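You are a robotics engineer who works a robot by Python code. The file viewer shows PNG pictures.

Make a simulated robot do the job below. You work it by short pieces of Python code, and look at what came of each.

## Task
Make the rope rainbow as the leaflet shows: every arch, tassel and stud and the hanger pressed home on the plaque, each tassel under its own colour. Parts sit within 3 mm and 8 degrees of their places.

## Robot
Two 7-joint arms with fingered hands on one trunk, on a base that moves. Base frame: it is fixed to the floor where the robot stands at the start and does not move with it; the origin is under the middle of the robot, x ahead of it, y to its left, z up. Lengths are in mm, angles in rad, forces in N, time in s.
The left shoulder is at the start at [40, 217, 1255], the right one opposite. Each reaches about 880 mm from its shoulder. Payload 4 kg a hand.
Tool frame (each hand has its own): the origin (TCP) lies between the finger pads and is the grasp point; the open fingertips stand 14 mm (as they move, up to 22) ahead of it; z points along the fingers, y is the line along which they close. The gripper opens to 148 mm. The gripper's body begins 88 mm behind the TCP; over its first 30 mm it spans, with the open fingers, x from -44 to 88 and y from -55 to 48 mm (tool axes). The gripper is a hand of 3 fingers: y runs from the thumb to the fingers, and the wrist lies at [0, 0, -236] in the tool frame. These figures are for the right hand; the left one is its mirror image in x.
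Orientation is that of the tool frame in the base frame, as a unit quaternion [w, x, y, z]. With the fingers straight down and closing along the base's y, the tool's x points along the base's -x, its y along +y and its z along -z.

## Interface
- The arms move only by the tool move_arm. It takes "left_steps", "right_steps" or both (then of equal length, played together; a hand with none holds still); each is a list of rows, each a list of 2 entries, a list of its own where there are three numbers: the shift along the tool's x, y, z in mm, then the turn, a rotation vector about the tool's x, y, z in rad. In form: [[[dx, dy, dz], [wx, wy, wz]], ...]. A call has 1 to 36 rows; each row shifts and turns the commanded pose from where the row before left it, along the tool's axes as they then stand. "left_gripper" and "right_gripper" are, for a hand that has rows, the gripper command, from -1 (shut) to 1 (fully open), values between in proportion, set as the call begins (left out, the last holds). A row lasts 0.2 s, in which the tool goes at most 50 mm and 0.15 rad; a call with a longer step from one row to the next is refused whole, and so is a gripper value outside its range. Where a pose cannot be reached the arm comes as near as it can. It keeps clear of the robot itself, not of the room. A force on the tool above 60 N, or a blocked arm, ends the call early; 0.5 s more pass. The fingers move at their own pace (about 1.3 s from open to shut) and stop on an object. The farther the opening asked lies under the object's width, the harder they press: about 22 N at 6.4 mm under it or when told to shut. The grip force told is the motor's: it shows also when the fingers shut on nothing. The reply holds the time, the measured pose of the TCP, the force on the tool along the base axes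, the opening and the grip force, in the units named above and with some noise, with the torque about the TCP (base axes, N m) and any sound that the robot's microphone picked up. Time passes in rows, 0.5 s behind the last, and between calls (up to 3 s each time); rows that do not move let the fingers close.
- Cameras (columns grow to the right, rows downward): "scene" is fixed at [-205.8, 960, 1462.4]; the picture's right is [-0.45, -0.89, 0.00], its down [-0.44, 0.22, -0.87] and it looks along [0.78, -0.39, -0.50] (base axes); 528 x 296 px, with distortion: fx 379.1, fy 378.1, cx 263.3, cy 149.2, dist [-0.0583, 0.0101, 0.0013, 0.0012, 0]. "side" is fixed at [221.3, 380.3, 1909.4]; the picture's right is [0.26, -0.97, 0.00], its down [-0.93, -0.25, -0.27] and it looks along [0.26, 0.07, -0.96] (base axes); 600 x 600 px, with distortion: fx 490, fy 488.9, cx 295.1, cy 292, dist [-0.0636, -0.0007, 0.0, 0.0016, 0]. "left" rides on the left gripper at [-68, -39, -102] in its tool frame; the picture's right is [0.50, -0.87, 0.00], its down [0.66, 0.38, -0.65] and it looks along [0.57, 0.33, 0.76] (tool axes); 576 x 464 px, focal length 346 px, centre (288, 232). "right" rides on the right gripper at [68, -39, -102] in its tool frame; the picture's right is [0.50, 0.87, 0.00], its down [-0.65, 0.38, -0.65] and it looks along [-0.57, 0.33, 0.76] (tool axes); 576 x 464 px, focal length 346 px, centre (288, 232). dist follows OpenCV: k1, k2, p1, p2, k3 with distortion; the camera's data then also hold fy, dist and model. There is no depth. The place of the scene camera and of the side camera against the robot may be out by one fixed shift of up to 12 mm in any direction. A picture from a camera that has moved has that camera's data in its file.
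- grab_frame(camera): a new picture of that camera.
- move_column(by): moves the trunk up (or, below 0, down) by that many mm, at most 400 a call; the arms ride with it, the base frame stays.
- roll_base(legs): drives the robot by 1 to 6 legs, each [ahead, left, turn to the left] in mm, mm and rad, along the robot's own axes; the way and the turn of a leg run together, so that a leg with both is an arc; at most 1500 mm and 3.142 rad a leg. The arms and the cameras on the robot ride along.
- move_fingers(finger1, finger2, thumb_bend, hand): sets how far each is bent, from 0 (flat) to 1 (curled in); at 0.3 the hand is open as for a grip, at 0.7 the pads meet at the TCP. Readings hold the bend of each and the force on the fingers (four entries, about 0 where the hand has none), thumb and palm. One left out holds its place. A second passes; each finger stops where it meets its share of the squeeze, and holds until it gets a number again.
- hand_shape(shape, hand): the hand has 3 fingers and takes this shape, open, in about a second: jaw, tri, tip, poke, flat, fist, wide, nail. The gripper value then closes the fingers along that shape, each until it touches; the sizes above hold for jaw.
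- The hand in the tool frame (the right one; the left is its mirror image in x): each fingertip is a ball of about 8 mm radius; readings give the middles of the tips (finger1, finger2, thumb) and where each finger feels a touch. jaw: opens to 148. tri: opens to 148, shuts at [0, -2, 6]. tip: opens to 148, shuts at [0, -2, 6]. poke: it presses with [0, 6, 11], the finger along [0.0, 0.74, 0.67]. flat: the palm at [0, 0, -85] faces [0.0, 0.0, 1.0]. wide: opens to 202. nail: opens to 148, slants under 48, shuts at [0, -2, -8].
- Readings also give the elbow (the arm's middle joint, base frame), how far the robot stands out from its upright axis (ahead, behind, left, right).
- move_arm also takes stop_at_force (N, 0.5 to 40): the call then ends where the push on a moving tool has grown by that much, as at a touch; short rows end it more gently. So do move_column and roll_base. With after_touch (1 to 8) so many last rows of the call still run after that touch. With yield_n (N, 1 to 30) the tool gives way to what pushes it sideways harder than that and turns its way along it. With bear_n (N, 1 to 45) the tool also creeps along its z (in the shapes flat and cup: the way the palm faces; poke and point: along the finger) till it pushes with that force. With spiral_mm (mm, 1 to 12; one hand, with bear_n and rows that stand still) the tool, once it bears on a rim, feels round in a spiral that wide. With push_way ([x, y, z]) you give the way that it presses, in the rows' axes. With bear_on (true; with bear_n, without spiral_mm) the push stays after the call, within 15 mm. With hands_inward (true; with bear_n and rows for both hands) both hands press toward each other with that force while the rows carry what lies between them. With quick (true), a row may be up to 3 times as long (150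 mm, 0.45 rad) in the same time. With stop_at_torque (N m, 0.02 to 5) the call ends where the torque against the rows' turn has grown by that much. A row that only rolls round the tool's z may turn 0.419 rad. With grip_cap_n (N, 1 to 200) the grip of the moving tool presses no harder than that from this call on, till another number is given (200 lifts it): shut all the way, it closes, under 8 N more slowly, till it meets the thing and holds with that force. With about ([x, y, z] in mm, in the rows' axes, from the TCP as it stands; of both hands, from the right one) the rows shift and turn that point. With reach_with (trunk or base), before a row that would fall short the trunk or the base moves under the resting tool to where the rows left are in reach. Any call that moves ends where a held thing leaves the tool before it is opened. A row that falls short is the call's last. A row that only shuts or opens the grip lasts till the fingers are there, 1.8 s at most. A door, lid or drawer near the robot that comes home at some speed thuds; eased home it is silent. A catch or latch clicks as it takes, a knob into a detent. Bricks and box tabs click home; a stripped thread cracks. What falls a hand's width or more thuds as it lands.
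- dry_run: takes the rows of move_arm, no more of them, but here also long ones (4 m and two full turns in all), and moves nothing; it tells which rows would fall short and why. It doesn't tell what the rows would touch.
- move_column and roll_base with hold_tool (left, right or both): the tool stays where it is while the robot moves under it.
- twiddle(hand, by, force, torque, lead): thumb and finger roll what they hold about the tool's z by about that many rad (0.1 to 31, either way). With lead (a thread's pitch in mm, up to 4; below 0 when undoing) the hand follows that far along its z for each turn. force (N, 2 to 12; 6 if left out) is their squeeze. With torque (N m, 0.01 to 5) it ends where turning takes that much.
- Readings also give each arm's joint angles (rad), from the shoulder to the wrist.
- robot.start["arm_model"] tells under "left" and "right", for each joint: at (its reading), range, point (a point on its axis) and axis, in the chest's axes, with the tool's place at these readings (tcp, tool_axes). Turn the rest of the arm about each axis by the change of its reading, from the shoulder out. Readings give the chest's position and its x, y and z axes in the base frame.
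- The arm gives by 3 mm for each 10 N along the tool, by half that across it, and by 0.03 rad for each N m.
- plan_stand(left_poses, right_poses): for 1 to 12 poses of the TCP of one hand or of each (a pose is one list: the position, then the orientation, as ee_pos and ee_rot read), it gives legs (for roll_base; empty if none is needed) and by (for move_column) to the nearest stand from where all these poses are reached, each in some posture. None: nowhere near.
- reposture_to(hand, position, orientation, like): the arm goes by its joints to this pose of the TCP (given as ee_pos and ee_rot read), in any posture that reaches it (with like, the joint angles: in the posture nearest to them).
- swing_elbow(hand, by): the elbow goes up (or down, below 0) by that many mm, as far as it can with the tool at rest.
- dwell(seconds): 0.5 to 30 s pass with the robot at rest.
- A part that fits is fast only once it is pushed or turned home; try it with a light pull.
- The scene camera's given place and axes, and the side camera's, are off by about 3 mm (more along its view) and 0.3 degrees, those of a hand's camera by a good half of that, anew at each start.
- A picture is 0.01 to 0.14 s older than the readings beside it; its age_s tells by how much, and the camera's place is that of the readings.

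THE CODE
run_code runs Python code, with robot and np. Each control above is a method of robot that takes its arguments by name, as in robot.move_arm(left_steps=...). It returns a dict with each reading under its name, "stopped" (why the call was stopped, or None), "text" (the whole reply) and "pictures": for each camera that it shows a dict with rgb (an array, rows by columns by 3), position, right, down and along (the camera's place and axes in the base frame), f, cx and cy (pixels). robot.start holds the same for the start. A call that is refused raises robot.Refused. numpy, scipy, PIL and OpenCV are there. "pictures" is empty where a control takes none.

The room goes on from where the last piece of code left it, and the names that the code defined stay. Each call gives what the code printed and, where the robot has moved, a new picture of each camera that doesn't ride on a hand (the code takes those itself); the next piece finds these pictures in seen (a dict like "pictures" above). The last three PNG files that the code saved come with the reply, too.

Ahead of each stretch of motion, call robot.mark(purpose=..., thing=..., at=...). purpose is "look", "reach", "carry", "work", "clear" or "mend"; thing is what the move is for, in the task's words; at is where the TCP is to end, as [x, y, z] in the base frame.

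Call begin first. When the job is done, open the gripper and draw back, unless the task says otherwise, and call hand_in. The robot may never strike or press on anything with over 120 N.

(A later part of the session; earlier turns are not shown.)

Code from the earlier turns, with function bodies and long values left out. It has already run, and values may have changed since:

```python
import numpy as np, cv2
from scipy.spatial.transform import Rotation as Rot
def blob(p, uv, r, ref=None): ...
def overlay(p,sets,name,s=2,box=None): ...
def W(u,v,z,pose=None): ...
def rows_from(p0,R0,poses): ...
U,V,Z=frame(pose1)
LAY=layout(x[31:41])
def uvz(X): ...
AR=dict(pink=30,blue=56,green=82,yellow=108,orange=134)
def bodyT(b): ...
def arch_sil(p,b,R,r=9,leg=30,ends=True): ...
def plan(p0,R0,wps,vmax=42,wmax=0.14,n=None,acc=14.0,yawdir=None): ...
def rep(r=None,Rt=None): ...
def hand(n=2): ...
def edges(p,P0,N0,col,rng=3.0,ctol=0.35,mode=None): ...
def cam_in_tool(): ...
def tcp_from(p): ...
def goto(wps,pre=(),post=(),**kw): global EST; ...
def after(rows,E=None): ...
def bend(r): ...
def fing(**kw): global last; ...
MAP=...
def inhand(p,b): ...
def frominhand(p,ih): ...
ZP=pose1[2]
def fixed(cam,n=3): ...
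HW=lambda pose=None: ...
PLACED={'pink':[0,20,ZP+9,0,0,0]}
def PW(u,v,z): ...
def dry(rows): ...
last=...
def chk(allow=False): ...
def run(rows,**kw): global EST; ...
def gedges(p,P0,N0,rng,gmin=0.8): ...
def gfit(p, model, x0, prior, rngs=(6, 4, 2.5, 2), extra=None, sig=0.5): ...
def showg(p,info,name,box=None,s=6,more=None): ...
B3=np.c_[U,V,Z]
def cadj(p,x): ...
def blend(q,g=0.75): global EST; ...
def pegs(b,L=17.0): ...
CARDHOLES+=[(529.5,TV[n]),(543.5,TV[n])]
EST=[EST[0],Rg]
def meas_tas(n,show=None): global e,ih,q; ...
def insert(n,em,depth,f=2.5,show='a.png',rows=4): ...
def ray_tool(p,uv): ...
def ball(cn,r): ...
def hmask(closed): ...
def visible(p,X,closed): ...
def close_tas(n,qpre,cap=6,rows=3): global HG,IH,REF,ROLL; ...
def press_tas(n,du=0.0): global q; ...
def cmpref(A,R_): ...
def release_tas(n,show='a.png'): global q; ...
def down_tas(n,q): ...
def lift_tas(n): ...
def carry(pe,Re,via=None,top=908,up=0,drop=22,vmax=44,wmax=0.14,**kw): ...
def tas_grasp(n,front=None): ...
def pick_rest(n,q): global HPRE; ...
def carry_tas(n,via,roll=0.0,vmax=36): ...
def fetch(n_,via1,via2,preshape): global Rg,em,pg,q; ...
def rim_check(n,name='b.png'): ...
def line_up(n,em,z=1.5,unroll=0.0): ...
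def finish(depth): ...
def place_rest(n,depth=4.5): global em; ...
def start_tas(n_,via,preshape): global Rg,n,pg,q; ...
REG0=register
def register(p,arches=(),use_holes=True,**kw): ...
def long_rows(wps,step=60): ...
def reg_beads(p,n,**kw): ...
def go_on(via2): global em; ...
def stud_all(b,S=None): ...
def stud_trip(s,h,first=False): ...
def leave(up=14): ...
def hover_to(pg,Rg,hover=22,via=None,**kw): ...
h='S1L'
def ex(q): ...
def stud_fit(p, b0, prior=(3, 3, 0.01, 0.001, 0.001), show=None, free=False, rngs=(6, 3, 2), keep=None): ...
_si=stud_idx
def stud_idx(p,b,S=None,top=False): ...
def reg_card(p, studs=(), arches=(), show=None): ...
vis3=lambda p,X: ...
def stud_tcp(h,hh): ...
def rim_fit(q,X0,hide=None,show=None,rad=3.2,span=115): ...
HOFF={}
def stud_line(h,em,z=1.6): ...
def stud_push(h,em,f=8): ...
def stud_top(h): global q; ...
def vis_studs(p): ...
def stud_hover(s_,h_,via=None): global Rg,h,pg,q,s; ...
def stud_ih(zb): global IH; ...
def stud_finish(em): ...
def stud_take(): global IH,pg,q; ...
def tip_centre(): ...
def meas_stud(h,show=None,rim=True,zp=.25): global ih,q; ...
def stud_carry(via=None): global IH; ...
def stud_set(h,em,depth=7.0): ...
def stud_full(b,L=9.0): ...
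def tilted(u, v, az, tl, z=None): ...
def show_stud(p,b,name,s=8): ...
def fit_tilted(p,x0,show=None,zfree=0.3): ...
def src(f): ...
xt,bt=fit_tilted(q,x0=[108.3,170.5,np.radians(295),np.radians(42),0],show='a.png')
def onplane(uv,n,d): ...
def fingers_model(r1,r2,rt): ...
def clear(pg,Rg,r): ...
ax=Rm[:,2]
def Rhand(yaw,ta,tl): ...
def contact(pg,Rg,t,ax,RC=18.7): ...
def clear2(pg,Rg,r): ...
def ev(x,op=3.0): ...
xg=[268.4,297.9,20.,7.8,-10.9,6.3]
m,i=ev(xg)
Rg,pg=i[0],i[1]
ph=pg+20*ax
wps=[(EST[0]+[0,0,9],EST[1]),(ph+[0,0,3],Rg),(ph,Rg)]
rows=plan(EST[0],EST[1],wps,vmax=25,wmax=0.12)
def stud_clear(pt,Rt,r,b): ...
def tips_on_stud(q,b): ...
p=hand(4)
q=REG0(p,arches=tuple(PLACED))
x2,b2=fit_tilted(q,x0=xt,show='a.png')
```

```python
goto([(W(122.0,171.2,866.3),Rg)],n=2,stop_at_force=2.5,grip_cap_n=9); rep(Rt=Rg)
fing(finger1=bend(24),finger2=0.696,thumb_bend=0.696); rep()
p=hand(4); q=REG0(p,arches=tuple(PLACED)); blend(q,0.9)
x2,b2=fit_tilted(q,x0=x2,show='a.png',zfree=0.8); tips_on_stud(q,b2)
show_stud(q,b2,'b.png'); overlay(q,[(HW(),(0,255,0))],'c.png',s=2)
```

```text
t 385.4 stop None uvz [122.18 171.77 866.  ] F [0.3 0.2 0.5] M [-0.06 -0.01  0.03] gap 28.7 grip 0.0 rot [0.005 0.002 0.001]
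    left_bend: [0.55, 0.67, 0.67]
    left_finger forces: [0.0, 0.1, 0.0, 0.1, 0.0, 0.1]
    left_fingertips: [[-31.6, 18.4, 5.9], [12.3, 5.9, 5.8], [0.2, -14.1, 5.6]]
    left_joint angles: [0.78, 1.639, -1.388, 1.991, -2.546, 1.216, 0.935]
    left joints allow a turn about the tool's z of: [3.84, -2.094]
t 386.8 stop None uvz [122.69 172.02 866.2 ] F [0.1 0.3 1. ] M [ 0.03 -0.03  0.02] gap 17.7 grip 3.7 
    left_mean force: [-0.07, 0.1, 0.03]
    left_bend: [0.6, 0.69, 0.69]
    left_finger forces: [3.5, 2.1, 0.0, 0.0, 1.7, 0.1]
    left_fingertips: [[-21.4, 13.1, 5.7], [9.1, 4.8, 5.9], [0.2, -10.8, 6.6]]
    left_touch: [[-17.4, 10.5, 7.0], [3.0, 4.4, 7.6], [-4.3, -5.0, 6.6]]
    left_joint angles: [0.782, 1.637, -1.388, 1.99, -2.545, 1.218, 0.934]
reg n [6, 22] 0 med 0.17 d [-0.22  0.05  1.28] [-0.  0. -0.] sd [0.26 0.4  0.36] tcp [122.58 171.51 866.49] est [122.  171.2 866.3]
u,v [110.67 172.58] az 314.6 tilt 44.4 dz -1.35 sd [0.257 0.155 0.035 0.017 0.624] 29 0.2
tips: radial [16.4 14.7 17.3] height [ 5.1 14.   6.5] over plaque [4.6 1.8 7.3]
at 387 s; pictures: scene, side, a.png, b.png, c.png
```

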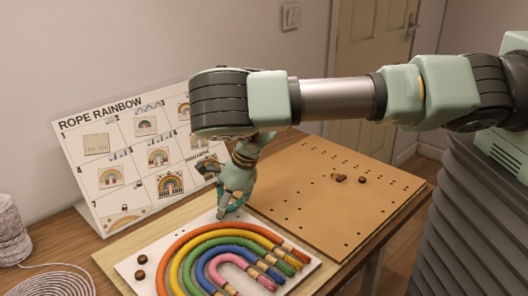

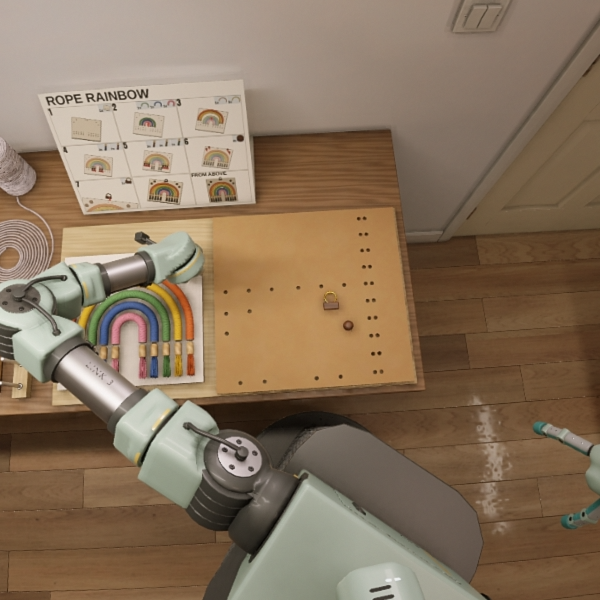

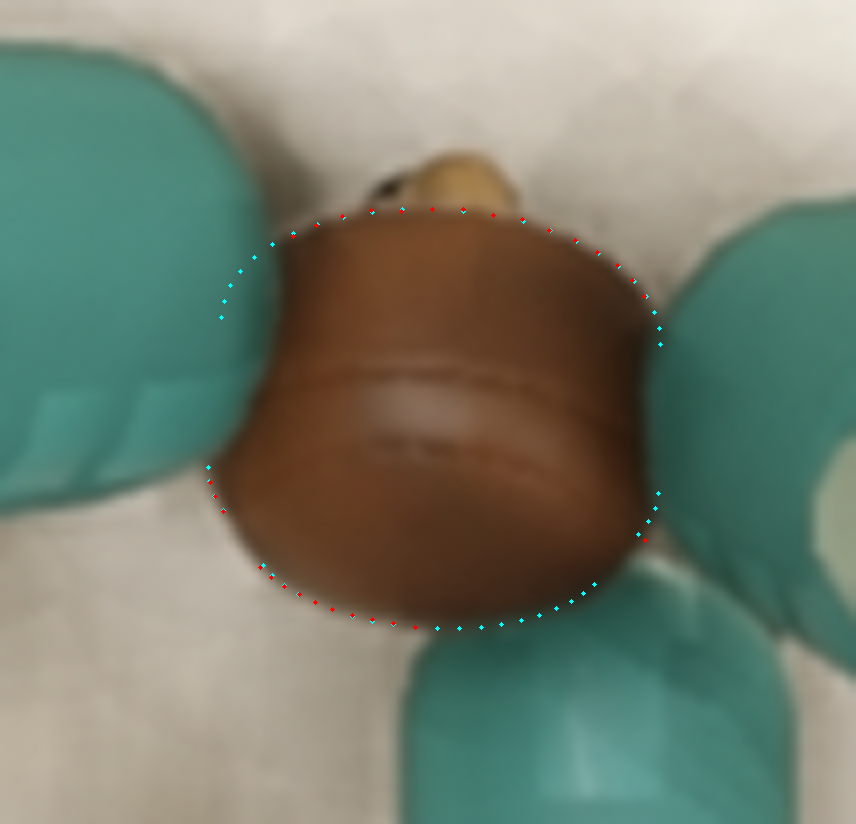

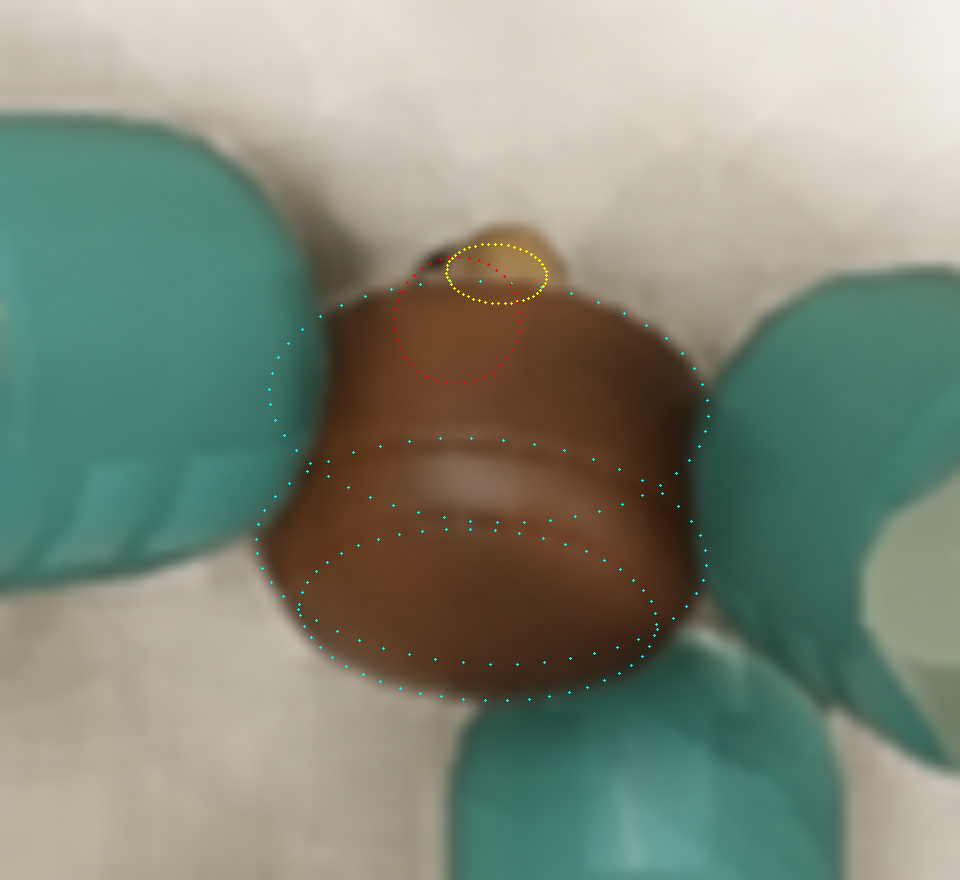

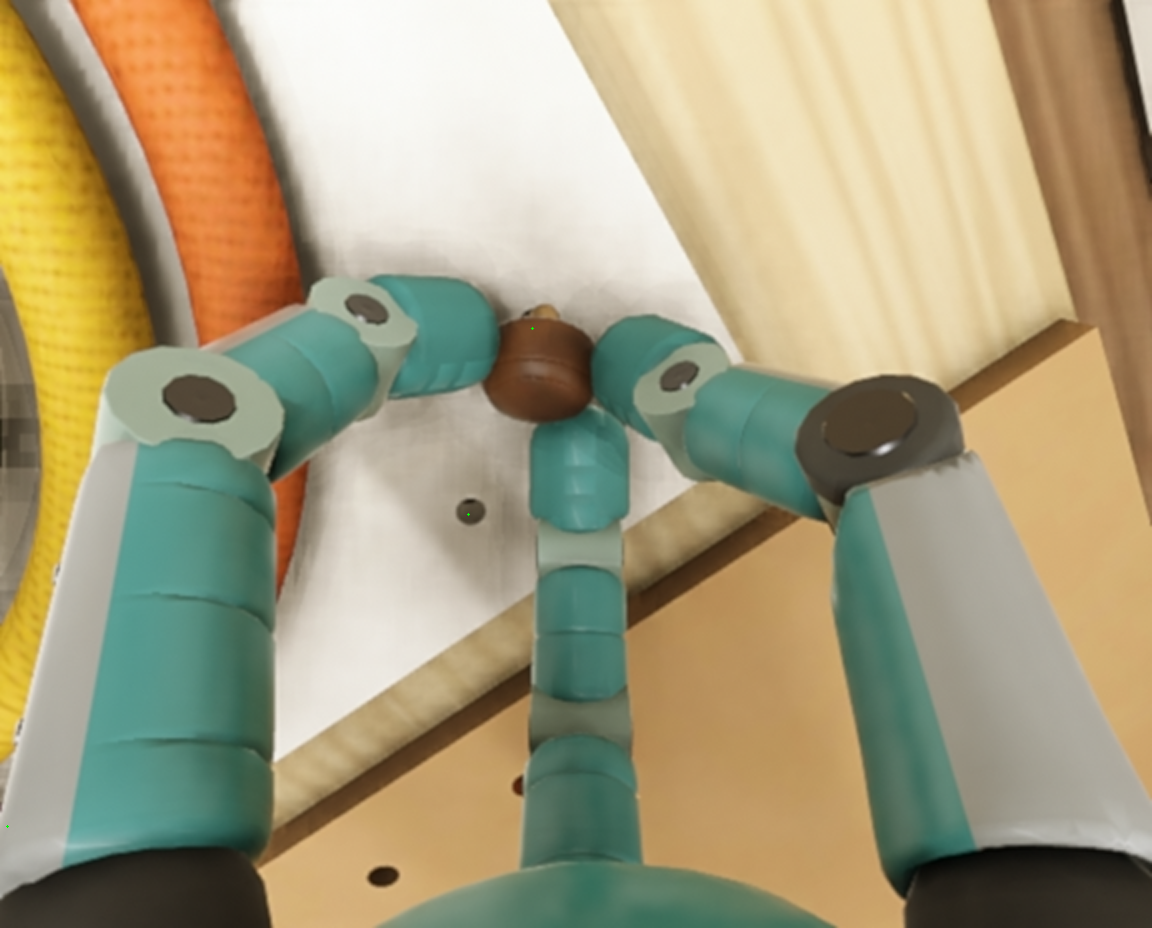

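```python
ih_b=inhand(q,b2); print(ih_b[0].round(2),ih_b[1][:,2].round(3))
goto([(EST[0]+[0,0,16],EST[1])],n=5); rep()
def free_fit(p,b0,prior=(1,1,1,.1,.1),show=None,rngs=((6,4,3),(3,2),(2,2)),keep=None):
    # small turns about the stud's own x,y; shift in the table frame
    t0,R0=bodyT(b0); x=np.zeros(5); prior=np.array(prior,float)
    def mk(x): return np.r_[b0[:3]+x[:3],Rot.from_matrix(B3.T@R0@Rot.from_rotvec([x[3],x[4],0]).as_matrix()).as_rotvec()]
    for rg in rngs:
        idx=_si(p,mk(x),None,False); xs=x.copy()
        if keep is not None: idx=idx[keep(stud_all(mk(x))[0][idx])]
        dx,sd,info=gfit(p,lambda d:(p,)+tuple(a[idx] for a in stud_all(mk(xs+d))),np.zeros(5),prior*1e3,rngs=rg,extra=lambda d:(xs+d)/prior); x=xs+dx
    b=mk(x); a=B3.T@bodyT(b)[1][:,2]
    print('stud',b[:3].round(2),'az',np.degrees(np.arctan2(a[1],a[0])).round(0)%360,'tilt',np.degrees(np.arccos(a[2])).round(1),'d',x.round(2),'sd',sd.round(3),info['n'],info['med'])
    if show: showg(p,info,show)
    return b
p=hand(4); q=REG0(p,arches=tuple(PLACED)); blend(q,0.9)
b3=free_fit(q,frominhand(q,ih_b),show='a.png'); tips_on_stud(q,b3); ih_c=inhand(q,b3); print(ih_c[0].round(2),ih_c[1][:,2].round(3))
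show_stud(q,b3,'b.png')
```

```text
[-9.71  3.19 13.48] [ 0.363  0.234 -0.902]
t 388.3 stop None uvz [122.54 172.49 880.2 ] F [-0.2  1.6 -0.5] M [ 0.01  0.03 -0.02] gap 17.6 grip 4.0 
    left_bend: [0.6, 0.69, 0.69]
    left_finger forces: [3.9, 2.5, 0.0, 0.0, 2.3, 0.0]
    left_fingertips: [[-22.7, 12.6, 5.7], [8.7, 5.4, 6.5], [0.7, -9.6, 5.8]]
    left_touch: [[-17.6, 10.7, 6.5], [2.3, 3.9, 6.5], [-4.1, -5.3, 8.2]]
    left_joint angles: [0.794, 1.663, -1.361, 2.012, -2.522, 1.25, 0.899]
    left joints allow a turn about the tool's z of: [3.84, -2.094]
reg n [7, 12, 29] 0 med 0.19 d [0.53 0.94 0.57] [ 0. -0.  0.] sd [0.27 0.41 0.31] tcp [121.59 171.58 881.7 ] est [122.53 171.48 882.48]
stud [109.46 172.57 869.7 ] az 313.0 tilt 43.9 d [-0.22 -0.07 -0.03  0.01 -0.02] sd [0.251 0.154 0.728 0.022 0.021] 29 0.22
tips: radial [16.9 15.  16.8] height [ 5.1 13.2  7.5] over plaque [20.2 16.3 22.9]
[-9.93  3.28 13.53] [ 0.34   0.245 -0.908]
at 388 s; pictures: scene, side, a.png, b.png
```

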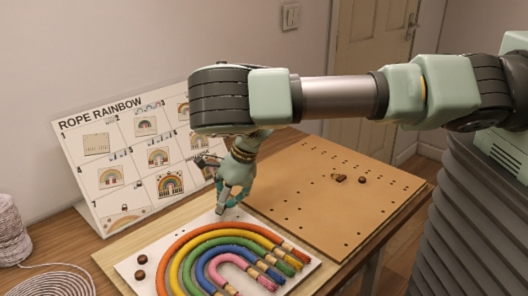

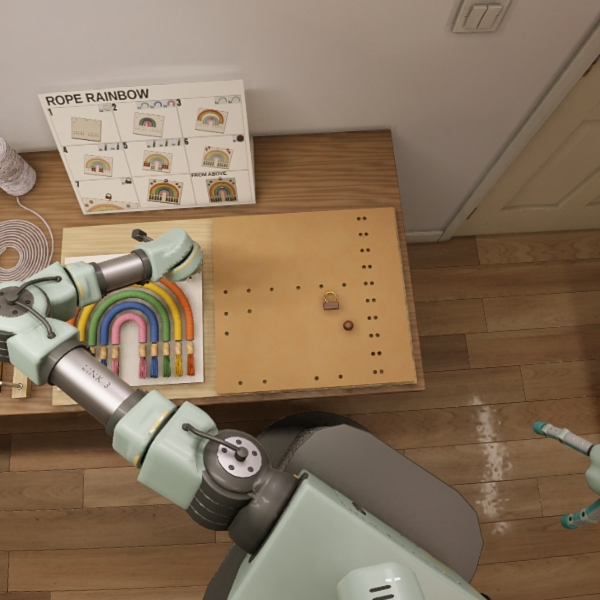

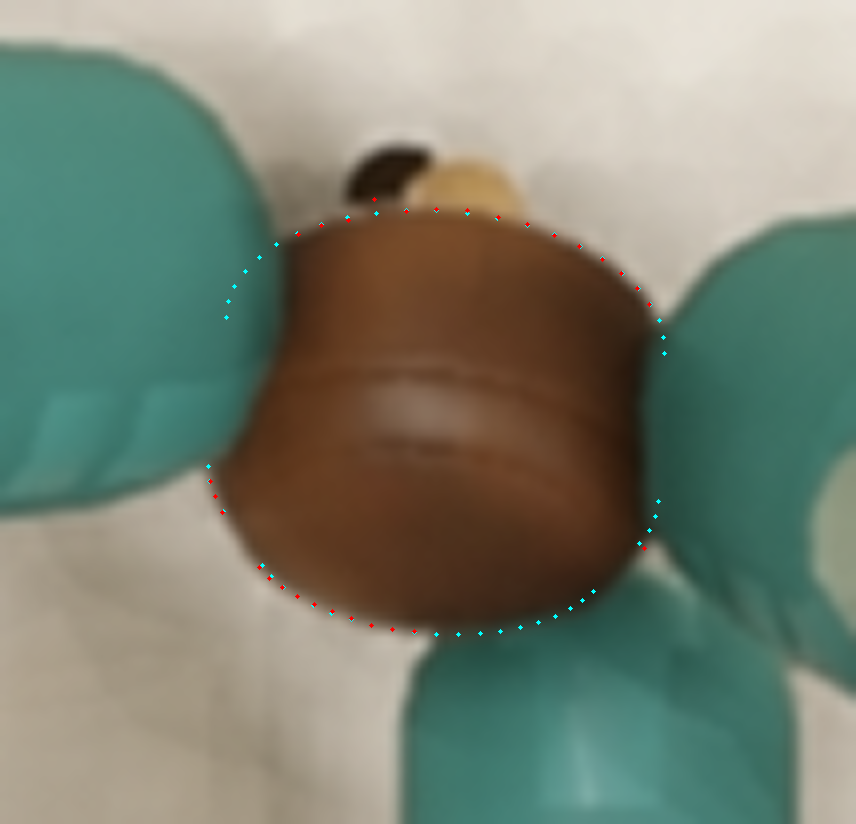

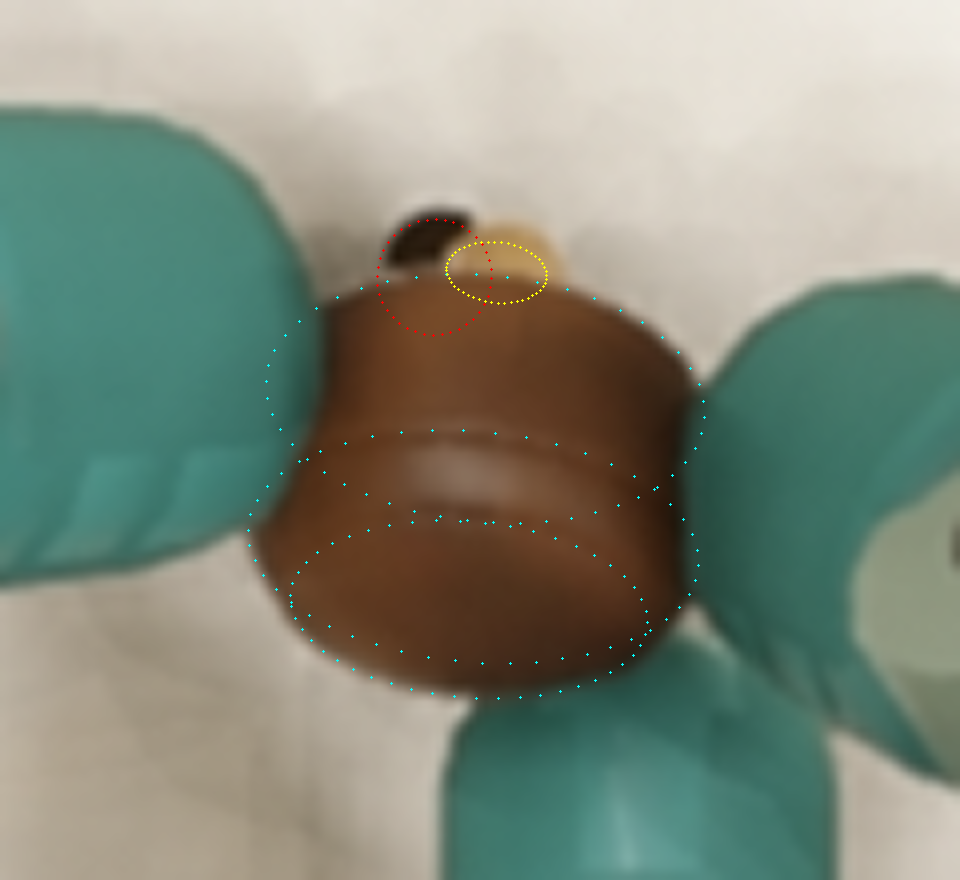

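```python
oc=cam_in_tool()[0]; dcam=oc-ih_c[0]; dcam/=np.linalg.norm(dcam)
IHT=(ih_c[0]+1.0*dcam,ih_c[1])
def upright(Rt,ih):
    a=Rt@ih[1][:,2]; w=np.cross(a,Z); return Rot.from_rotvec(w/np.linalg.norm(w)*np.arccos(a@Z)).as_matrix()@Rt
HC=PW(*LAY[h],ZP)+B3@np.r_[HOFF[h],0]
Re=upright(EST[1],IHT); pe=HC+[0,0,9+7]-Re@IHT[0]
zt=B3.T@(-Re[:,2]); print('lean az',np.degrees(np.arctan2(zt[1],zt[0])),'tilt',np.degrees(np.arccos(zt[2])),'tcp',uvz(pe),'cam',uvz(pe+Re@oc))
mid=Rot.from_rotvec(Rot.from_matrix(Re@EST[1].T).as_rotvec()*.5).as_matrix()@EST[1]
pm=HC+[0,0,22]-mid@IHT[0]
rows=plan(EST[0],EST[1],[(pm,mid),(pe,Re)],vmax=20,wmax=0.12)
for k in range(len(rows)):
    E=after(rows[:k+1]); bb=frominhand(E,IHT); t_,R_=bodyT(bb); print(uvz(E[0]).round(1),np.round(clear2(*E,(26,10,10)),1),(uvz(t_-9*R_[:,2])[2]-ZP).round(1))
print(np.round(clear2(pe-[0,0,13],Re,(26,10,10)),1),np.round(clear2(pe-[0,0,13],Re,(31,14,14)),1))
tx=dry(rows+rows_from(pe,Re,[(pe-[0,0,14],Re)])); print(tx)
if tx.startswith('every'):
    run(rows); chk(); rep(Rt=Re)
    p=hand(4); q=REG0(p,arches=tuple(PLACED),use_holes=True); blend(q,0.9)
    b3=free_fit(q,frominhand(q,IHT),prior=(.25,.25,.25,.03,.03),show='a.png'); tips_on_stud(q,b3)
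    show_stud(q,b3,'b.png'); overlay(q,[(HW(),(0,255,0))],'c.png',s=2)
```

```text
lean az 144.69292176506596 tilt 24.785026910946492 tcp [113.096 180.525 878.474] cam [ 14.822 239.812 939.514]
[121.  172.3 882.4] [20.5 17.5] 16.0
[119.6 173.6 883.3] [20.8 19.2] 15.5
[118.  175.2 883.8] [20.8 19.3] 14.6
[116.6 176.7 883.8] [20.5 18.6] 13.6
[115.3 178.1 883. ] [19.7 17.2] 12.0
[114.1 179.3 881.1] [18.1 14.9] 9.7
[113.4 180.1 879.4] [16.6 13. ] 7.9
[113.1 180.5 878.5] [15.8 11.9] 7.0
[ 7.7 -1.1] [ 3.6 -1.9]
every row is in reach
t 390.4 stop None uvz [112.33 180.64 877.  ] F [ 0.6 -0.5 -0.5] M [ 0.01 -0.01  0.02] gap 17.3 grip 3.9 rot [-0.001  0.001 -0.   ]
    left_bend: [0.6, 0.69, 0.69]
    left_finger forces: [3.7, 2.5, 0.0, 0.0, 2.0, 0.1]
    left_fingertips: [[-22.7, 12.6, 5.7], [8.7, 5.4, 6.5], [0.7, -9.6, 5.8]]
    left_touch: [[-16.3, 10.0, 6.4], [2.0, 3.7, 7.2], [-3.8, -5.0, 7.4]]
    left_joint angles: [0.815, 1.518, -1.314, 1.187, -1.424, 1.513, -0.318]
    left joints allow a turn about the tool's z of: [2.618, -3.316]
reg n [18, 14, 20] 1 med 0.43 d [ 2.29 -0.58  0.38] [-0.    -0.002 -0.003] sd [0.19 0.29 0.19] tcp [115.03 178.65 877.79] est [113.1  180.52 878.47]
stud [109.44 172.2  863.06] az 284.0 tilt 1.9 d [-0.06 -0.01 -0.42  0.03  0.01] sd [0.204 0.177 0.153 0.014 0.014] 31 0.24
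tips: radial [16.4 15.7 16.9] height [ 5.1 13.2  7. ] over plaque [11.8 20.  14.2]
at 390 s; pictures: scene, side, a.png, b.png, c.png
```

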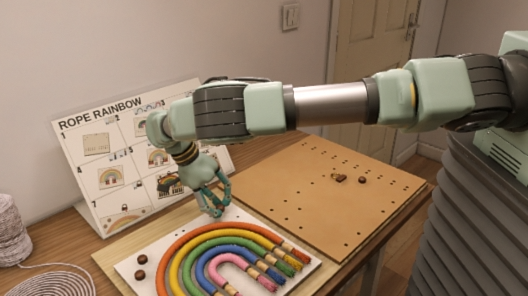

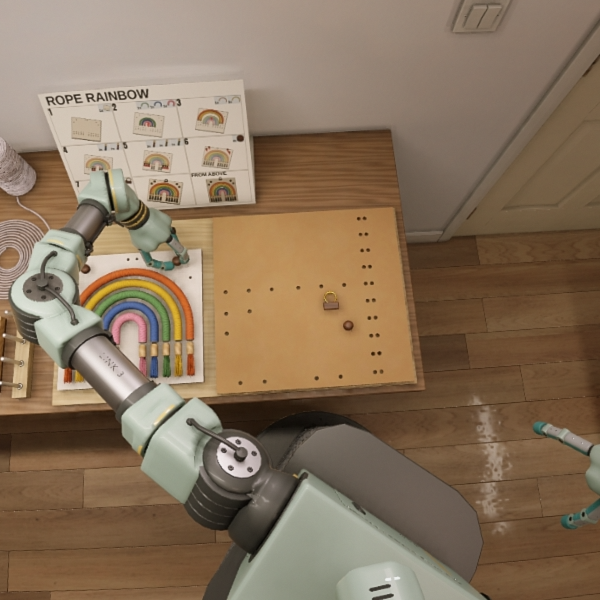

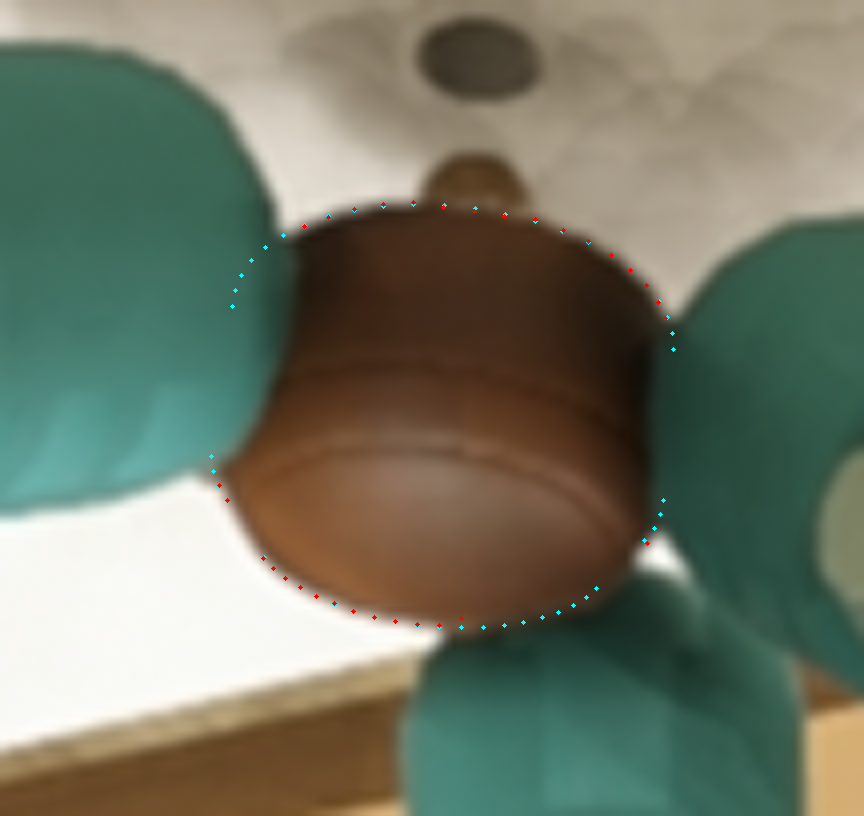

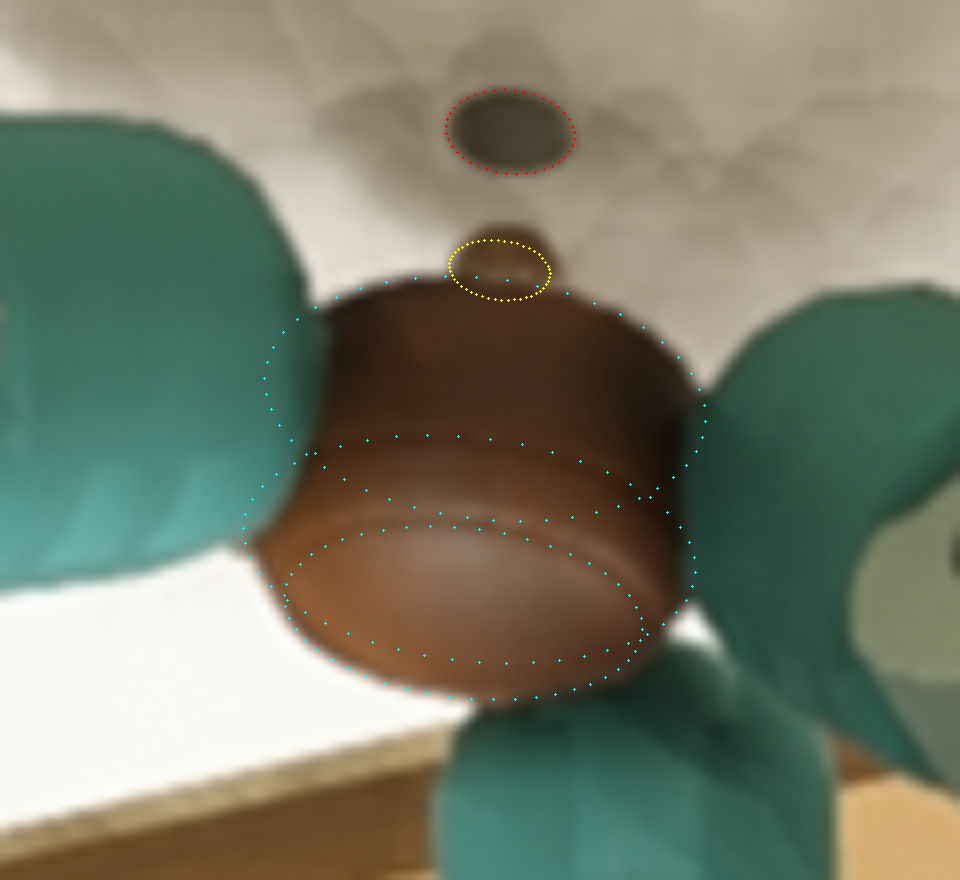

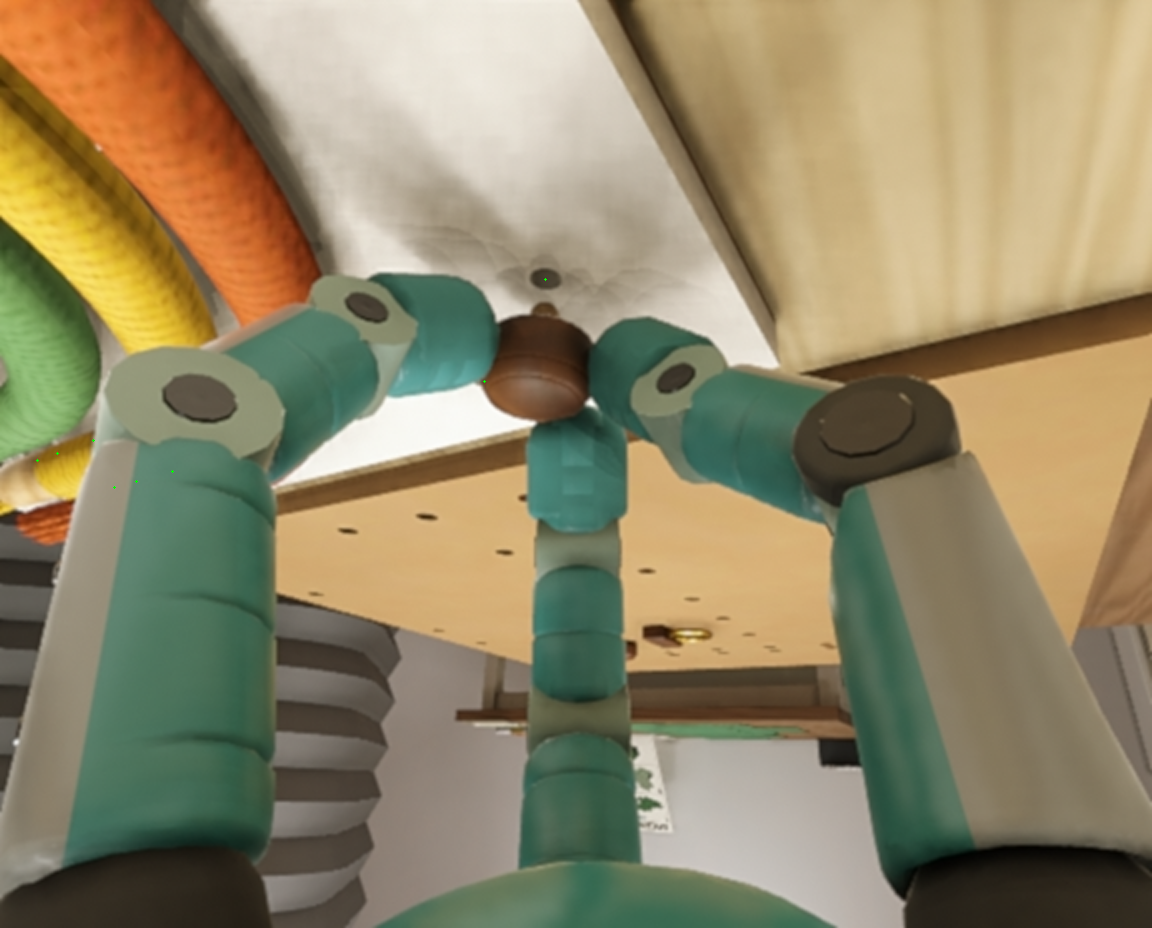

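```python
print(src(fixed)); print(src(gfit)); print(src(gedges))
E1=np.array([PW(u,201,ZP) for u in np.arange(40,160.1,4)]+[PW(160,v,ZP) for v in np.arange(201,100,-4)])
CH=np.array([W(u,v,845) for u,v in CARDHOLES])
sets=[(E1,(255,0,0)),(CH,(0,255,0))]+[(arch_sil(q,MAP[n],AR[n],8.9)[0],(0,255,255)) for n in PLACED]
overlay(q,sets,'a.png',s=3,box=(0,0,480,350))
```

```text
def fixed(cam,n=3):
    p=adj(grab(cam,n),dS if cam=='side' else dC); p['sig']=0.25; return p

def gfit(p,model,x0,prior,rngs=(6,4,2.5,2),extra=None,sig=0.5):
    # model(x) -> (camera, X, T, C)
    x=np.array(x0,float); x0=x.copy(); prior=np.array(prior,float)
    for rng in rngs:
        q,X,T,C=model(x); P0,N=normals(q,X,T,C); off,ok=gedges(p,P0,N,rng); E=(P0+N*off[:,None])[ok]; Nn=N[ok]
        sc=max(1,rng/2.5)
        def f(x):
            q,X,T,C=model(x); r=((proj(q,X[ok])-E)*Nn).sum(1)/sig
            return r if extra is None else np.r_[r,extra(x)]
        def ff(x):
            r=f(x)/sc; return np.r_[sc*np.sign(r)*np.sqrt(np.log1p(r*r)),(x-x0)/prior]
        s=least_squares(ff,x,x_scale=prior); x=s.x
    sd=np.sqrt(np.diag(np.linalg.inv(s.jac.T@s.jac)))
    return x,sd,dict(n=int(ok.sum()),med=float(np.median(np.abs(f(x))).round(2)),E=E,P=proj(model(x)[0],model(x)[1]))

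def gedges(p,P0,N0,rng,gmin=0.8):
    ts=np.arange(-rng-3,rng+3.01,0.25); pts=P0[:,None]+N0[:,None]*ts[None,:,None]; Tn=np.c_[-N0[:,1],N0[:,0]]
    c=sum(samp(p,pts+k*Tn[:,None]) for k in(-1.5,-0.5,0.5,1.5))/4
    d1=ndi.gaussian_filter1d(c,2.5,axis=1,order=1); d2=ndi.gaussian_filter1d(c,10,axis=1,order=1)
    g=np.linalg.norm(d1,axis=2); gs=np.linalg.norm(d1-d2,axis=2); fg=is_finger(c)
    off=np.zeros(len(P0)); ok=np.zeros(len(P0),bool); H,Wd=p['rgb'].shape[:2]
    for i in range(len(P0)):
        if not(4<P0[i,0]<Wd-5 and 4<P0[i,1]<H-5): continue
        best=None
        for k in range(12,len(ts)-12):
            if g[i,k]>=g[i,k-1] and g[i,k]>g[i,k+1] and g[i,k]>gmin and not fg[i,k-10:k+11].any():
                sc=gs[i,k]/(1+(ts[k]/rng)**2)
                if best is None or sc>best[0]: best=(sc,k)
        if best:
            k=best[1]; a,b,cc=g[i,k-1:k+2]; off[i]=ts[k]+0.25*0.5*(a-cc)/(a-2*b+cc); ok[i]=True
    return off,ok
at 390 s; pictures: a.png
```

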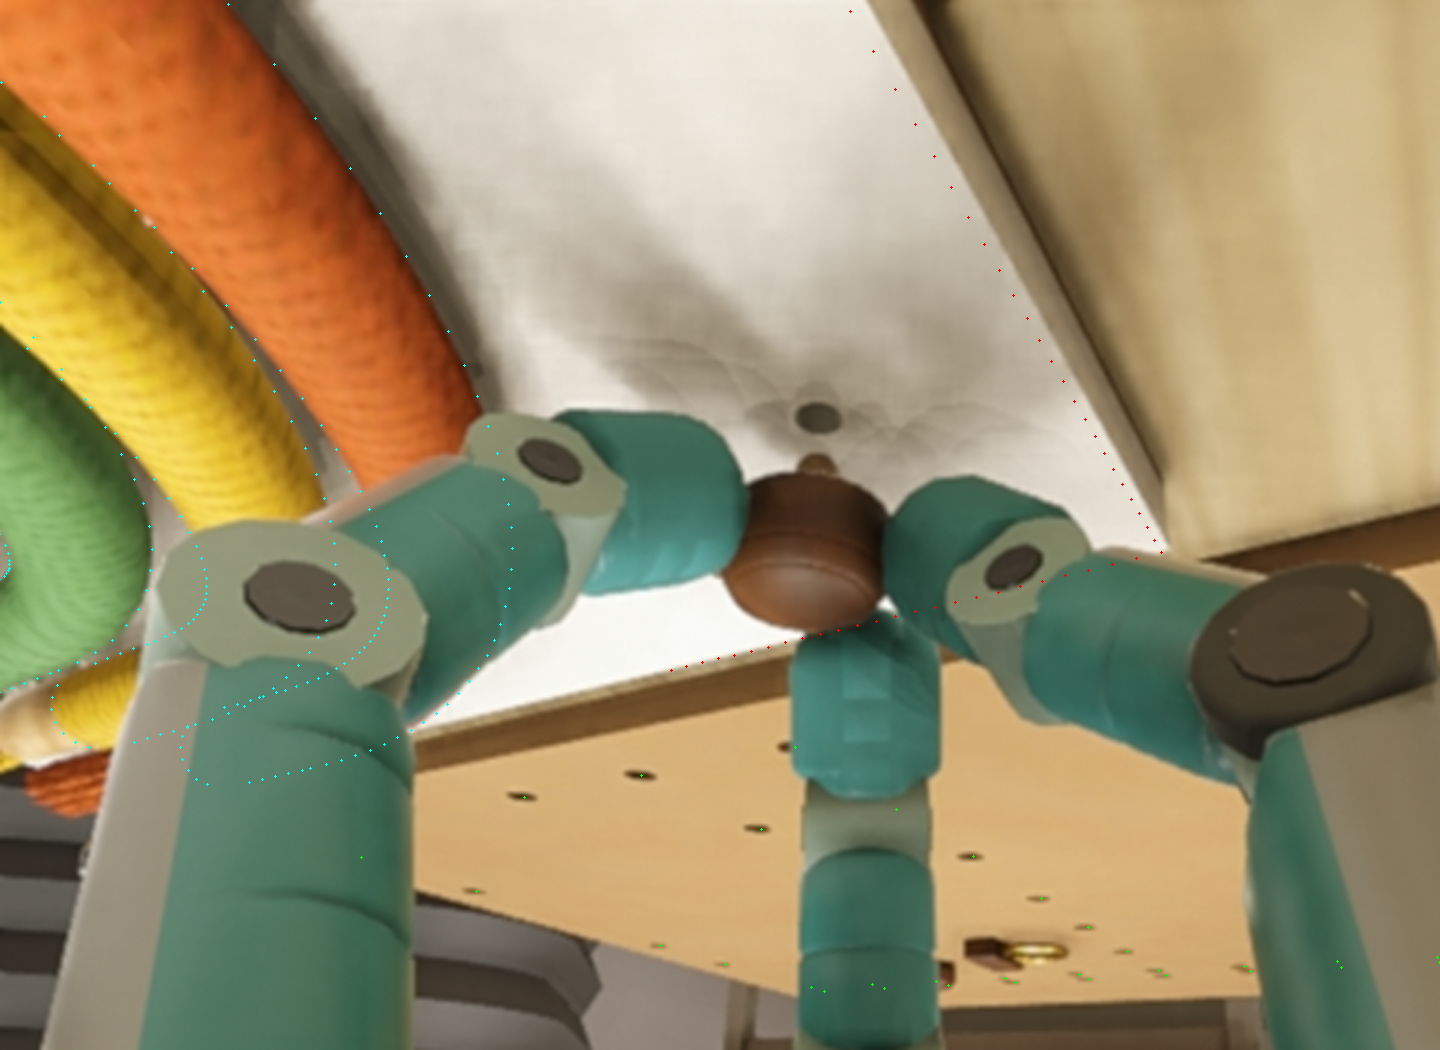

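```python
def meas_t(use_holes=False,show=True):
    global q,b3
    p=hand(4); q=REG0(p,arches=tuple(PLACED),use_holes=use_holes); blend(q,1.0)
    b3=free_fit(q,frominhand(q,IHT),prior=(.25,.25,.25,.03,.03)); tips_on_stud(q,b3)
    if show: show_stud(q,b3,'b.png')
    t_,R_=bodyT(b3); e=uvz(t_-9*R_[:,2])-uvz(HC); print('peg err',e.round(2)); return e
t_,R_=bodyT(b3); em=uvz(t_-9*R_[:,2])-uvz(HC); print(em)
blend(q,1.0); p0,R0=EST
goto([(p0+B3@[-em[0],-em[1],1.5-em[2]],R0)],n=3,stop_at_force=2.5); rep()
em=meas_t()
```

```text
[ 1.763 -1.553  5.89 ]
t 391.3 stop None uvz [111.43 182.96 873.5 ] F [ 0.5 -0.3  0.2] M [-0.02  0.03  0.01] gap 17.3 grip 4.5 
    left_bend: [0.6, 0.69, 0.69]
    left_finger forces: [3.7, 2.5, 0.1, 0.1, 2.0, 0.0]
    left_fingertips: [[-22.7, 12.6, 5.7], [8.7, 5.4, 6.5], [0.7, -9.6, 5.8]]
    left_touch: [[-17.0, 9.2, 8.0], [1.9, 4.7, 7.3], [-4.1, -5.4, 7.1]]
    left_joint angles: [0.812, 1.506, -1.316, 1.157, -1.421, 1.522, -0.339]
    left joints allow a turn about the tool's z of: [2.618, -3.316]
reg n [18, 20, 26] 0 med 0.77 d [ 0.57 -0.55  0.65] [ 0.002 -0.     0.001] sd [0.27 0.46 0.34] tcp [111.69 181.61 874.35] est [113.27 180.2  873.4 ]
stud [106.15 175.15 859.64] az 286.0 tilt 1.9 d [-0.03  0.02 -0.41  0.03  0.01] sd [0.201 0.175 0.151 0.014 0.014] 32 0.27
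tips: radial [16.5 15.6 16.9] height [ 5.1 13.2  6.9] over plaque [ 8.4 16.5 10.8]
peg err [-1.53  1.4   2.47]
at 391 s; pictures: scene, side, b.png
```

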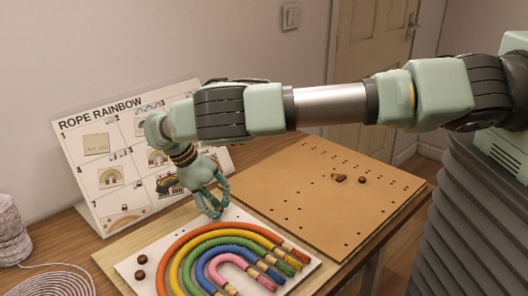

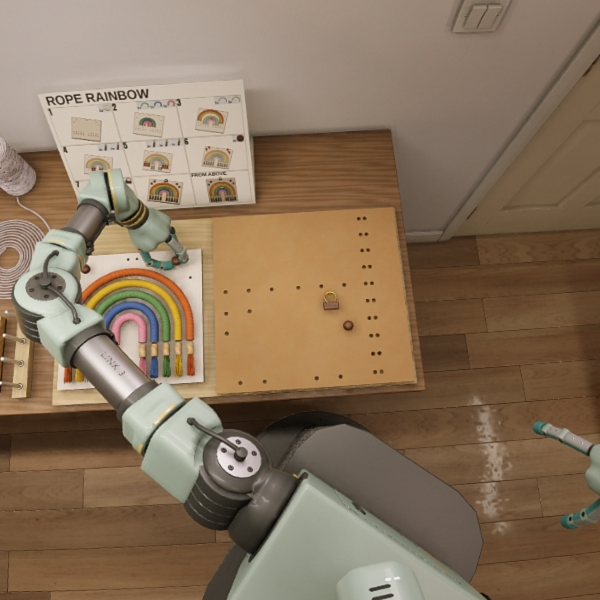

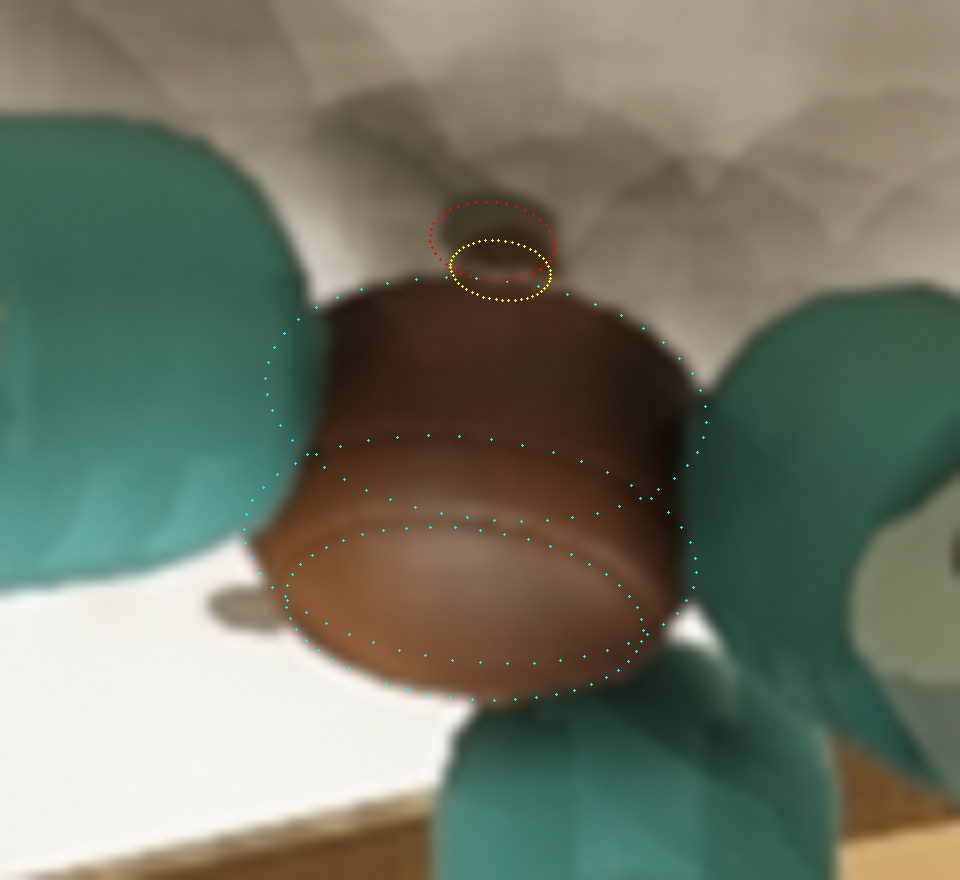

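```python
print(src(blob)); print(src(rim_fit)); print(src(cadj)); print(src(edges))
pA=p; pB=hand(6)
qB0=REG0(pB,arches=tuple(PLACED),prior=(2,2,2,.004,.004,.004))
sets=lambda q:[(CH,(0,255,0)),(HW(),(255,0,0))]+[(arch_sil(q,MAP[n],AR[n],8.9)[0],(0,255,255)) for n in PLACED]
overlay(qB0,sets(qB0),'a.png',s=3,box=(0,0,480,350))
```

```text
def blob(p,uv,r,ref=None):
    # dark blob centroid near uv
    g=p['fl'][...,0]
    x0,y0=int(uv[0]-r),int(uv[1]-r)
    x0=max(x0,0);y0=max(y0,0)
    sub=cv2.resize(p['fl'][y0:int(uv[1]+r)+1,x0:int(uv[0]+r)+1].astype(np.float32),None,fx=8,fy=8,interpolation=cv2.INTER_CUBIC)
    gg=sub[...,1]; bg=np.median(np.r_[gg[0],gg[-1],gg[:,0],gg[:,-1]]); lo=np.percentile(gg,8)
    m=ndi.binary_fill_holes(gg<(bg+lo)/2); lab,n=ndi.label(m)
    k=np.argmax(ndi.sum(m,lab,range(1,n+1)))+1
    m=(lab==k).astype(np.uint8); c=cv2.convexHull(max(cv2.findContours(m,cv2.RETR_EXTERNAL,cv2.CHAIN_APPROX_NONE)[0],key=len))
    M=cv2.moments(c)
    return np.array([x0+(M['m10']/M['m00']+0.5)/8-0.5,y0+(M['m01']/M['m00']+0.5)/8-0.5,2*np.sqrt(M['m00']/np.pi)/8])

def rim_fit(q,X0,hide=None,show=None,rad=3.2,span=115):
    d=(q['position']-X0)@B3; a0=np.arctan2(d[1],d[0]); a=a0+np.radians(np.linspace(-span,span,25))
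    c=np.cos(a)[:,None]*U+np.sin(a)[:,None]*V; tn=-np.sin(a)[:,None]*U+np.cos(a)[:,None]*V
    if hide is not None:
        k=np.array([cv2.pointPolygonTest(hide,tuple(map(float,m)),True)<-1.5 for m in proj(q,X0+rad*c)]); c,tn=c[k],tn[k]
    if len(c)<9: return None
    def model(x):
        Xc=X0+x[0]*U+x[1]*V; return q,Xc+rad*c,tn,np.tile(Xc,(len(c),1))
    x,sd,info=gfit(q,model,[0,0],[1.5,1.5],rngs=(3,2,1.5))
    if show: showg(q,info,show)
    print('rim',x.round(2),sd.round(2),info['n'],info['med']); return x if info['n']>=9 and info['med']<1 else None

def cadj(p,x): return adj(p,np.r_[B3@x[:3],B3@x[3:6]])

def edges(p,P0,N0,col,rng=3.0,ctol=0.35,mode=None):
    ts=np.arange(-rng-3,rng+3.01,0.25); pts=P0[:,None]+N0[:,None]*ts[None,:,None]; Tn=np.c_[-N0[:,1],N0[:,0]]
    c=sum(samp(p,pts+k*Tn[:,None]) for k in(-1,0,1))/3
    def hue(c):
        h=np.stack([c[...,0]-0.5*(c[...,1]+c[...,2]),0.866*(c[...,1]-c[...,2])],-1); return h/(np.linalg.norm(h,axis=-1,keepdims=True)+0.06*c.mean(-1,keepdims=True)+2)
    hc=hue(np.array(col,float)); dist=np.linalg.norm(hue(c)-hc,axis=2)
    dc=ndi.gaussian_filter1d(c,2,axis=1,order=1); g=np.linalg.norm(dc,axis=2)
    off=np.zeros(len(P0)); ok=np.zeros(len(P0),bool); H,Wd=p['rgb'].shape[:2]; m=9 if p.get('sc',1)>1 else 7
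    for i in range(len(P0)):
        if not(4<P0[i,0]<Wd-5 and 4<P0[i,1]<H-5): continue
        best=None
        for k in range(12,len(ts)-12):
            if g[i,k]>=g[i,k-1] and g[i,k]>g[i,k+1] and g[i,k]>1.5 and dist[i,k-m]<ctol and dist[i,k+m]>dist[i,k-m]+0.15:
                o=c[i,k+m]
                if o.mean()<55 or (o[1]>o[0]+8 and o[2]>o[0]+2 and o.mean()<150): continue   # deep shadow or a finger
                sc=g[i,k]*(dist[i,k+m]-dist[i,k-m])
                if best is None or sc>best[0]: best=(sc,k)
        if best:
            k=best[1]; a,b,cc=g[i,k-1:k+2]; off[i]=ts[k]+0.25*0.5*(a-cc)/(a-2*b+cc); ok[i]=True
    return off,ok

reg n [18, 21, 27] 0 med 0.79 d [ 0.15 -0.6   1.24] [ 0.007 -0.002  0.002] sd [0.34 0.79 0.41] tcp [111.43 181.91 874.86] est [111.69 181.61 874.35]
at 391 s; pictures: a.png
```

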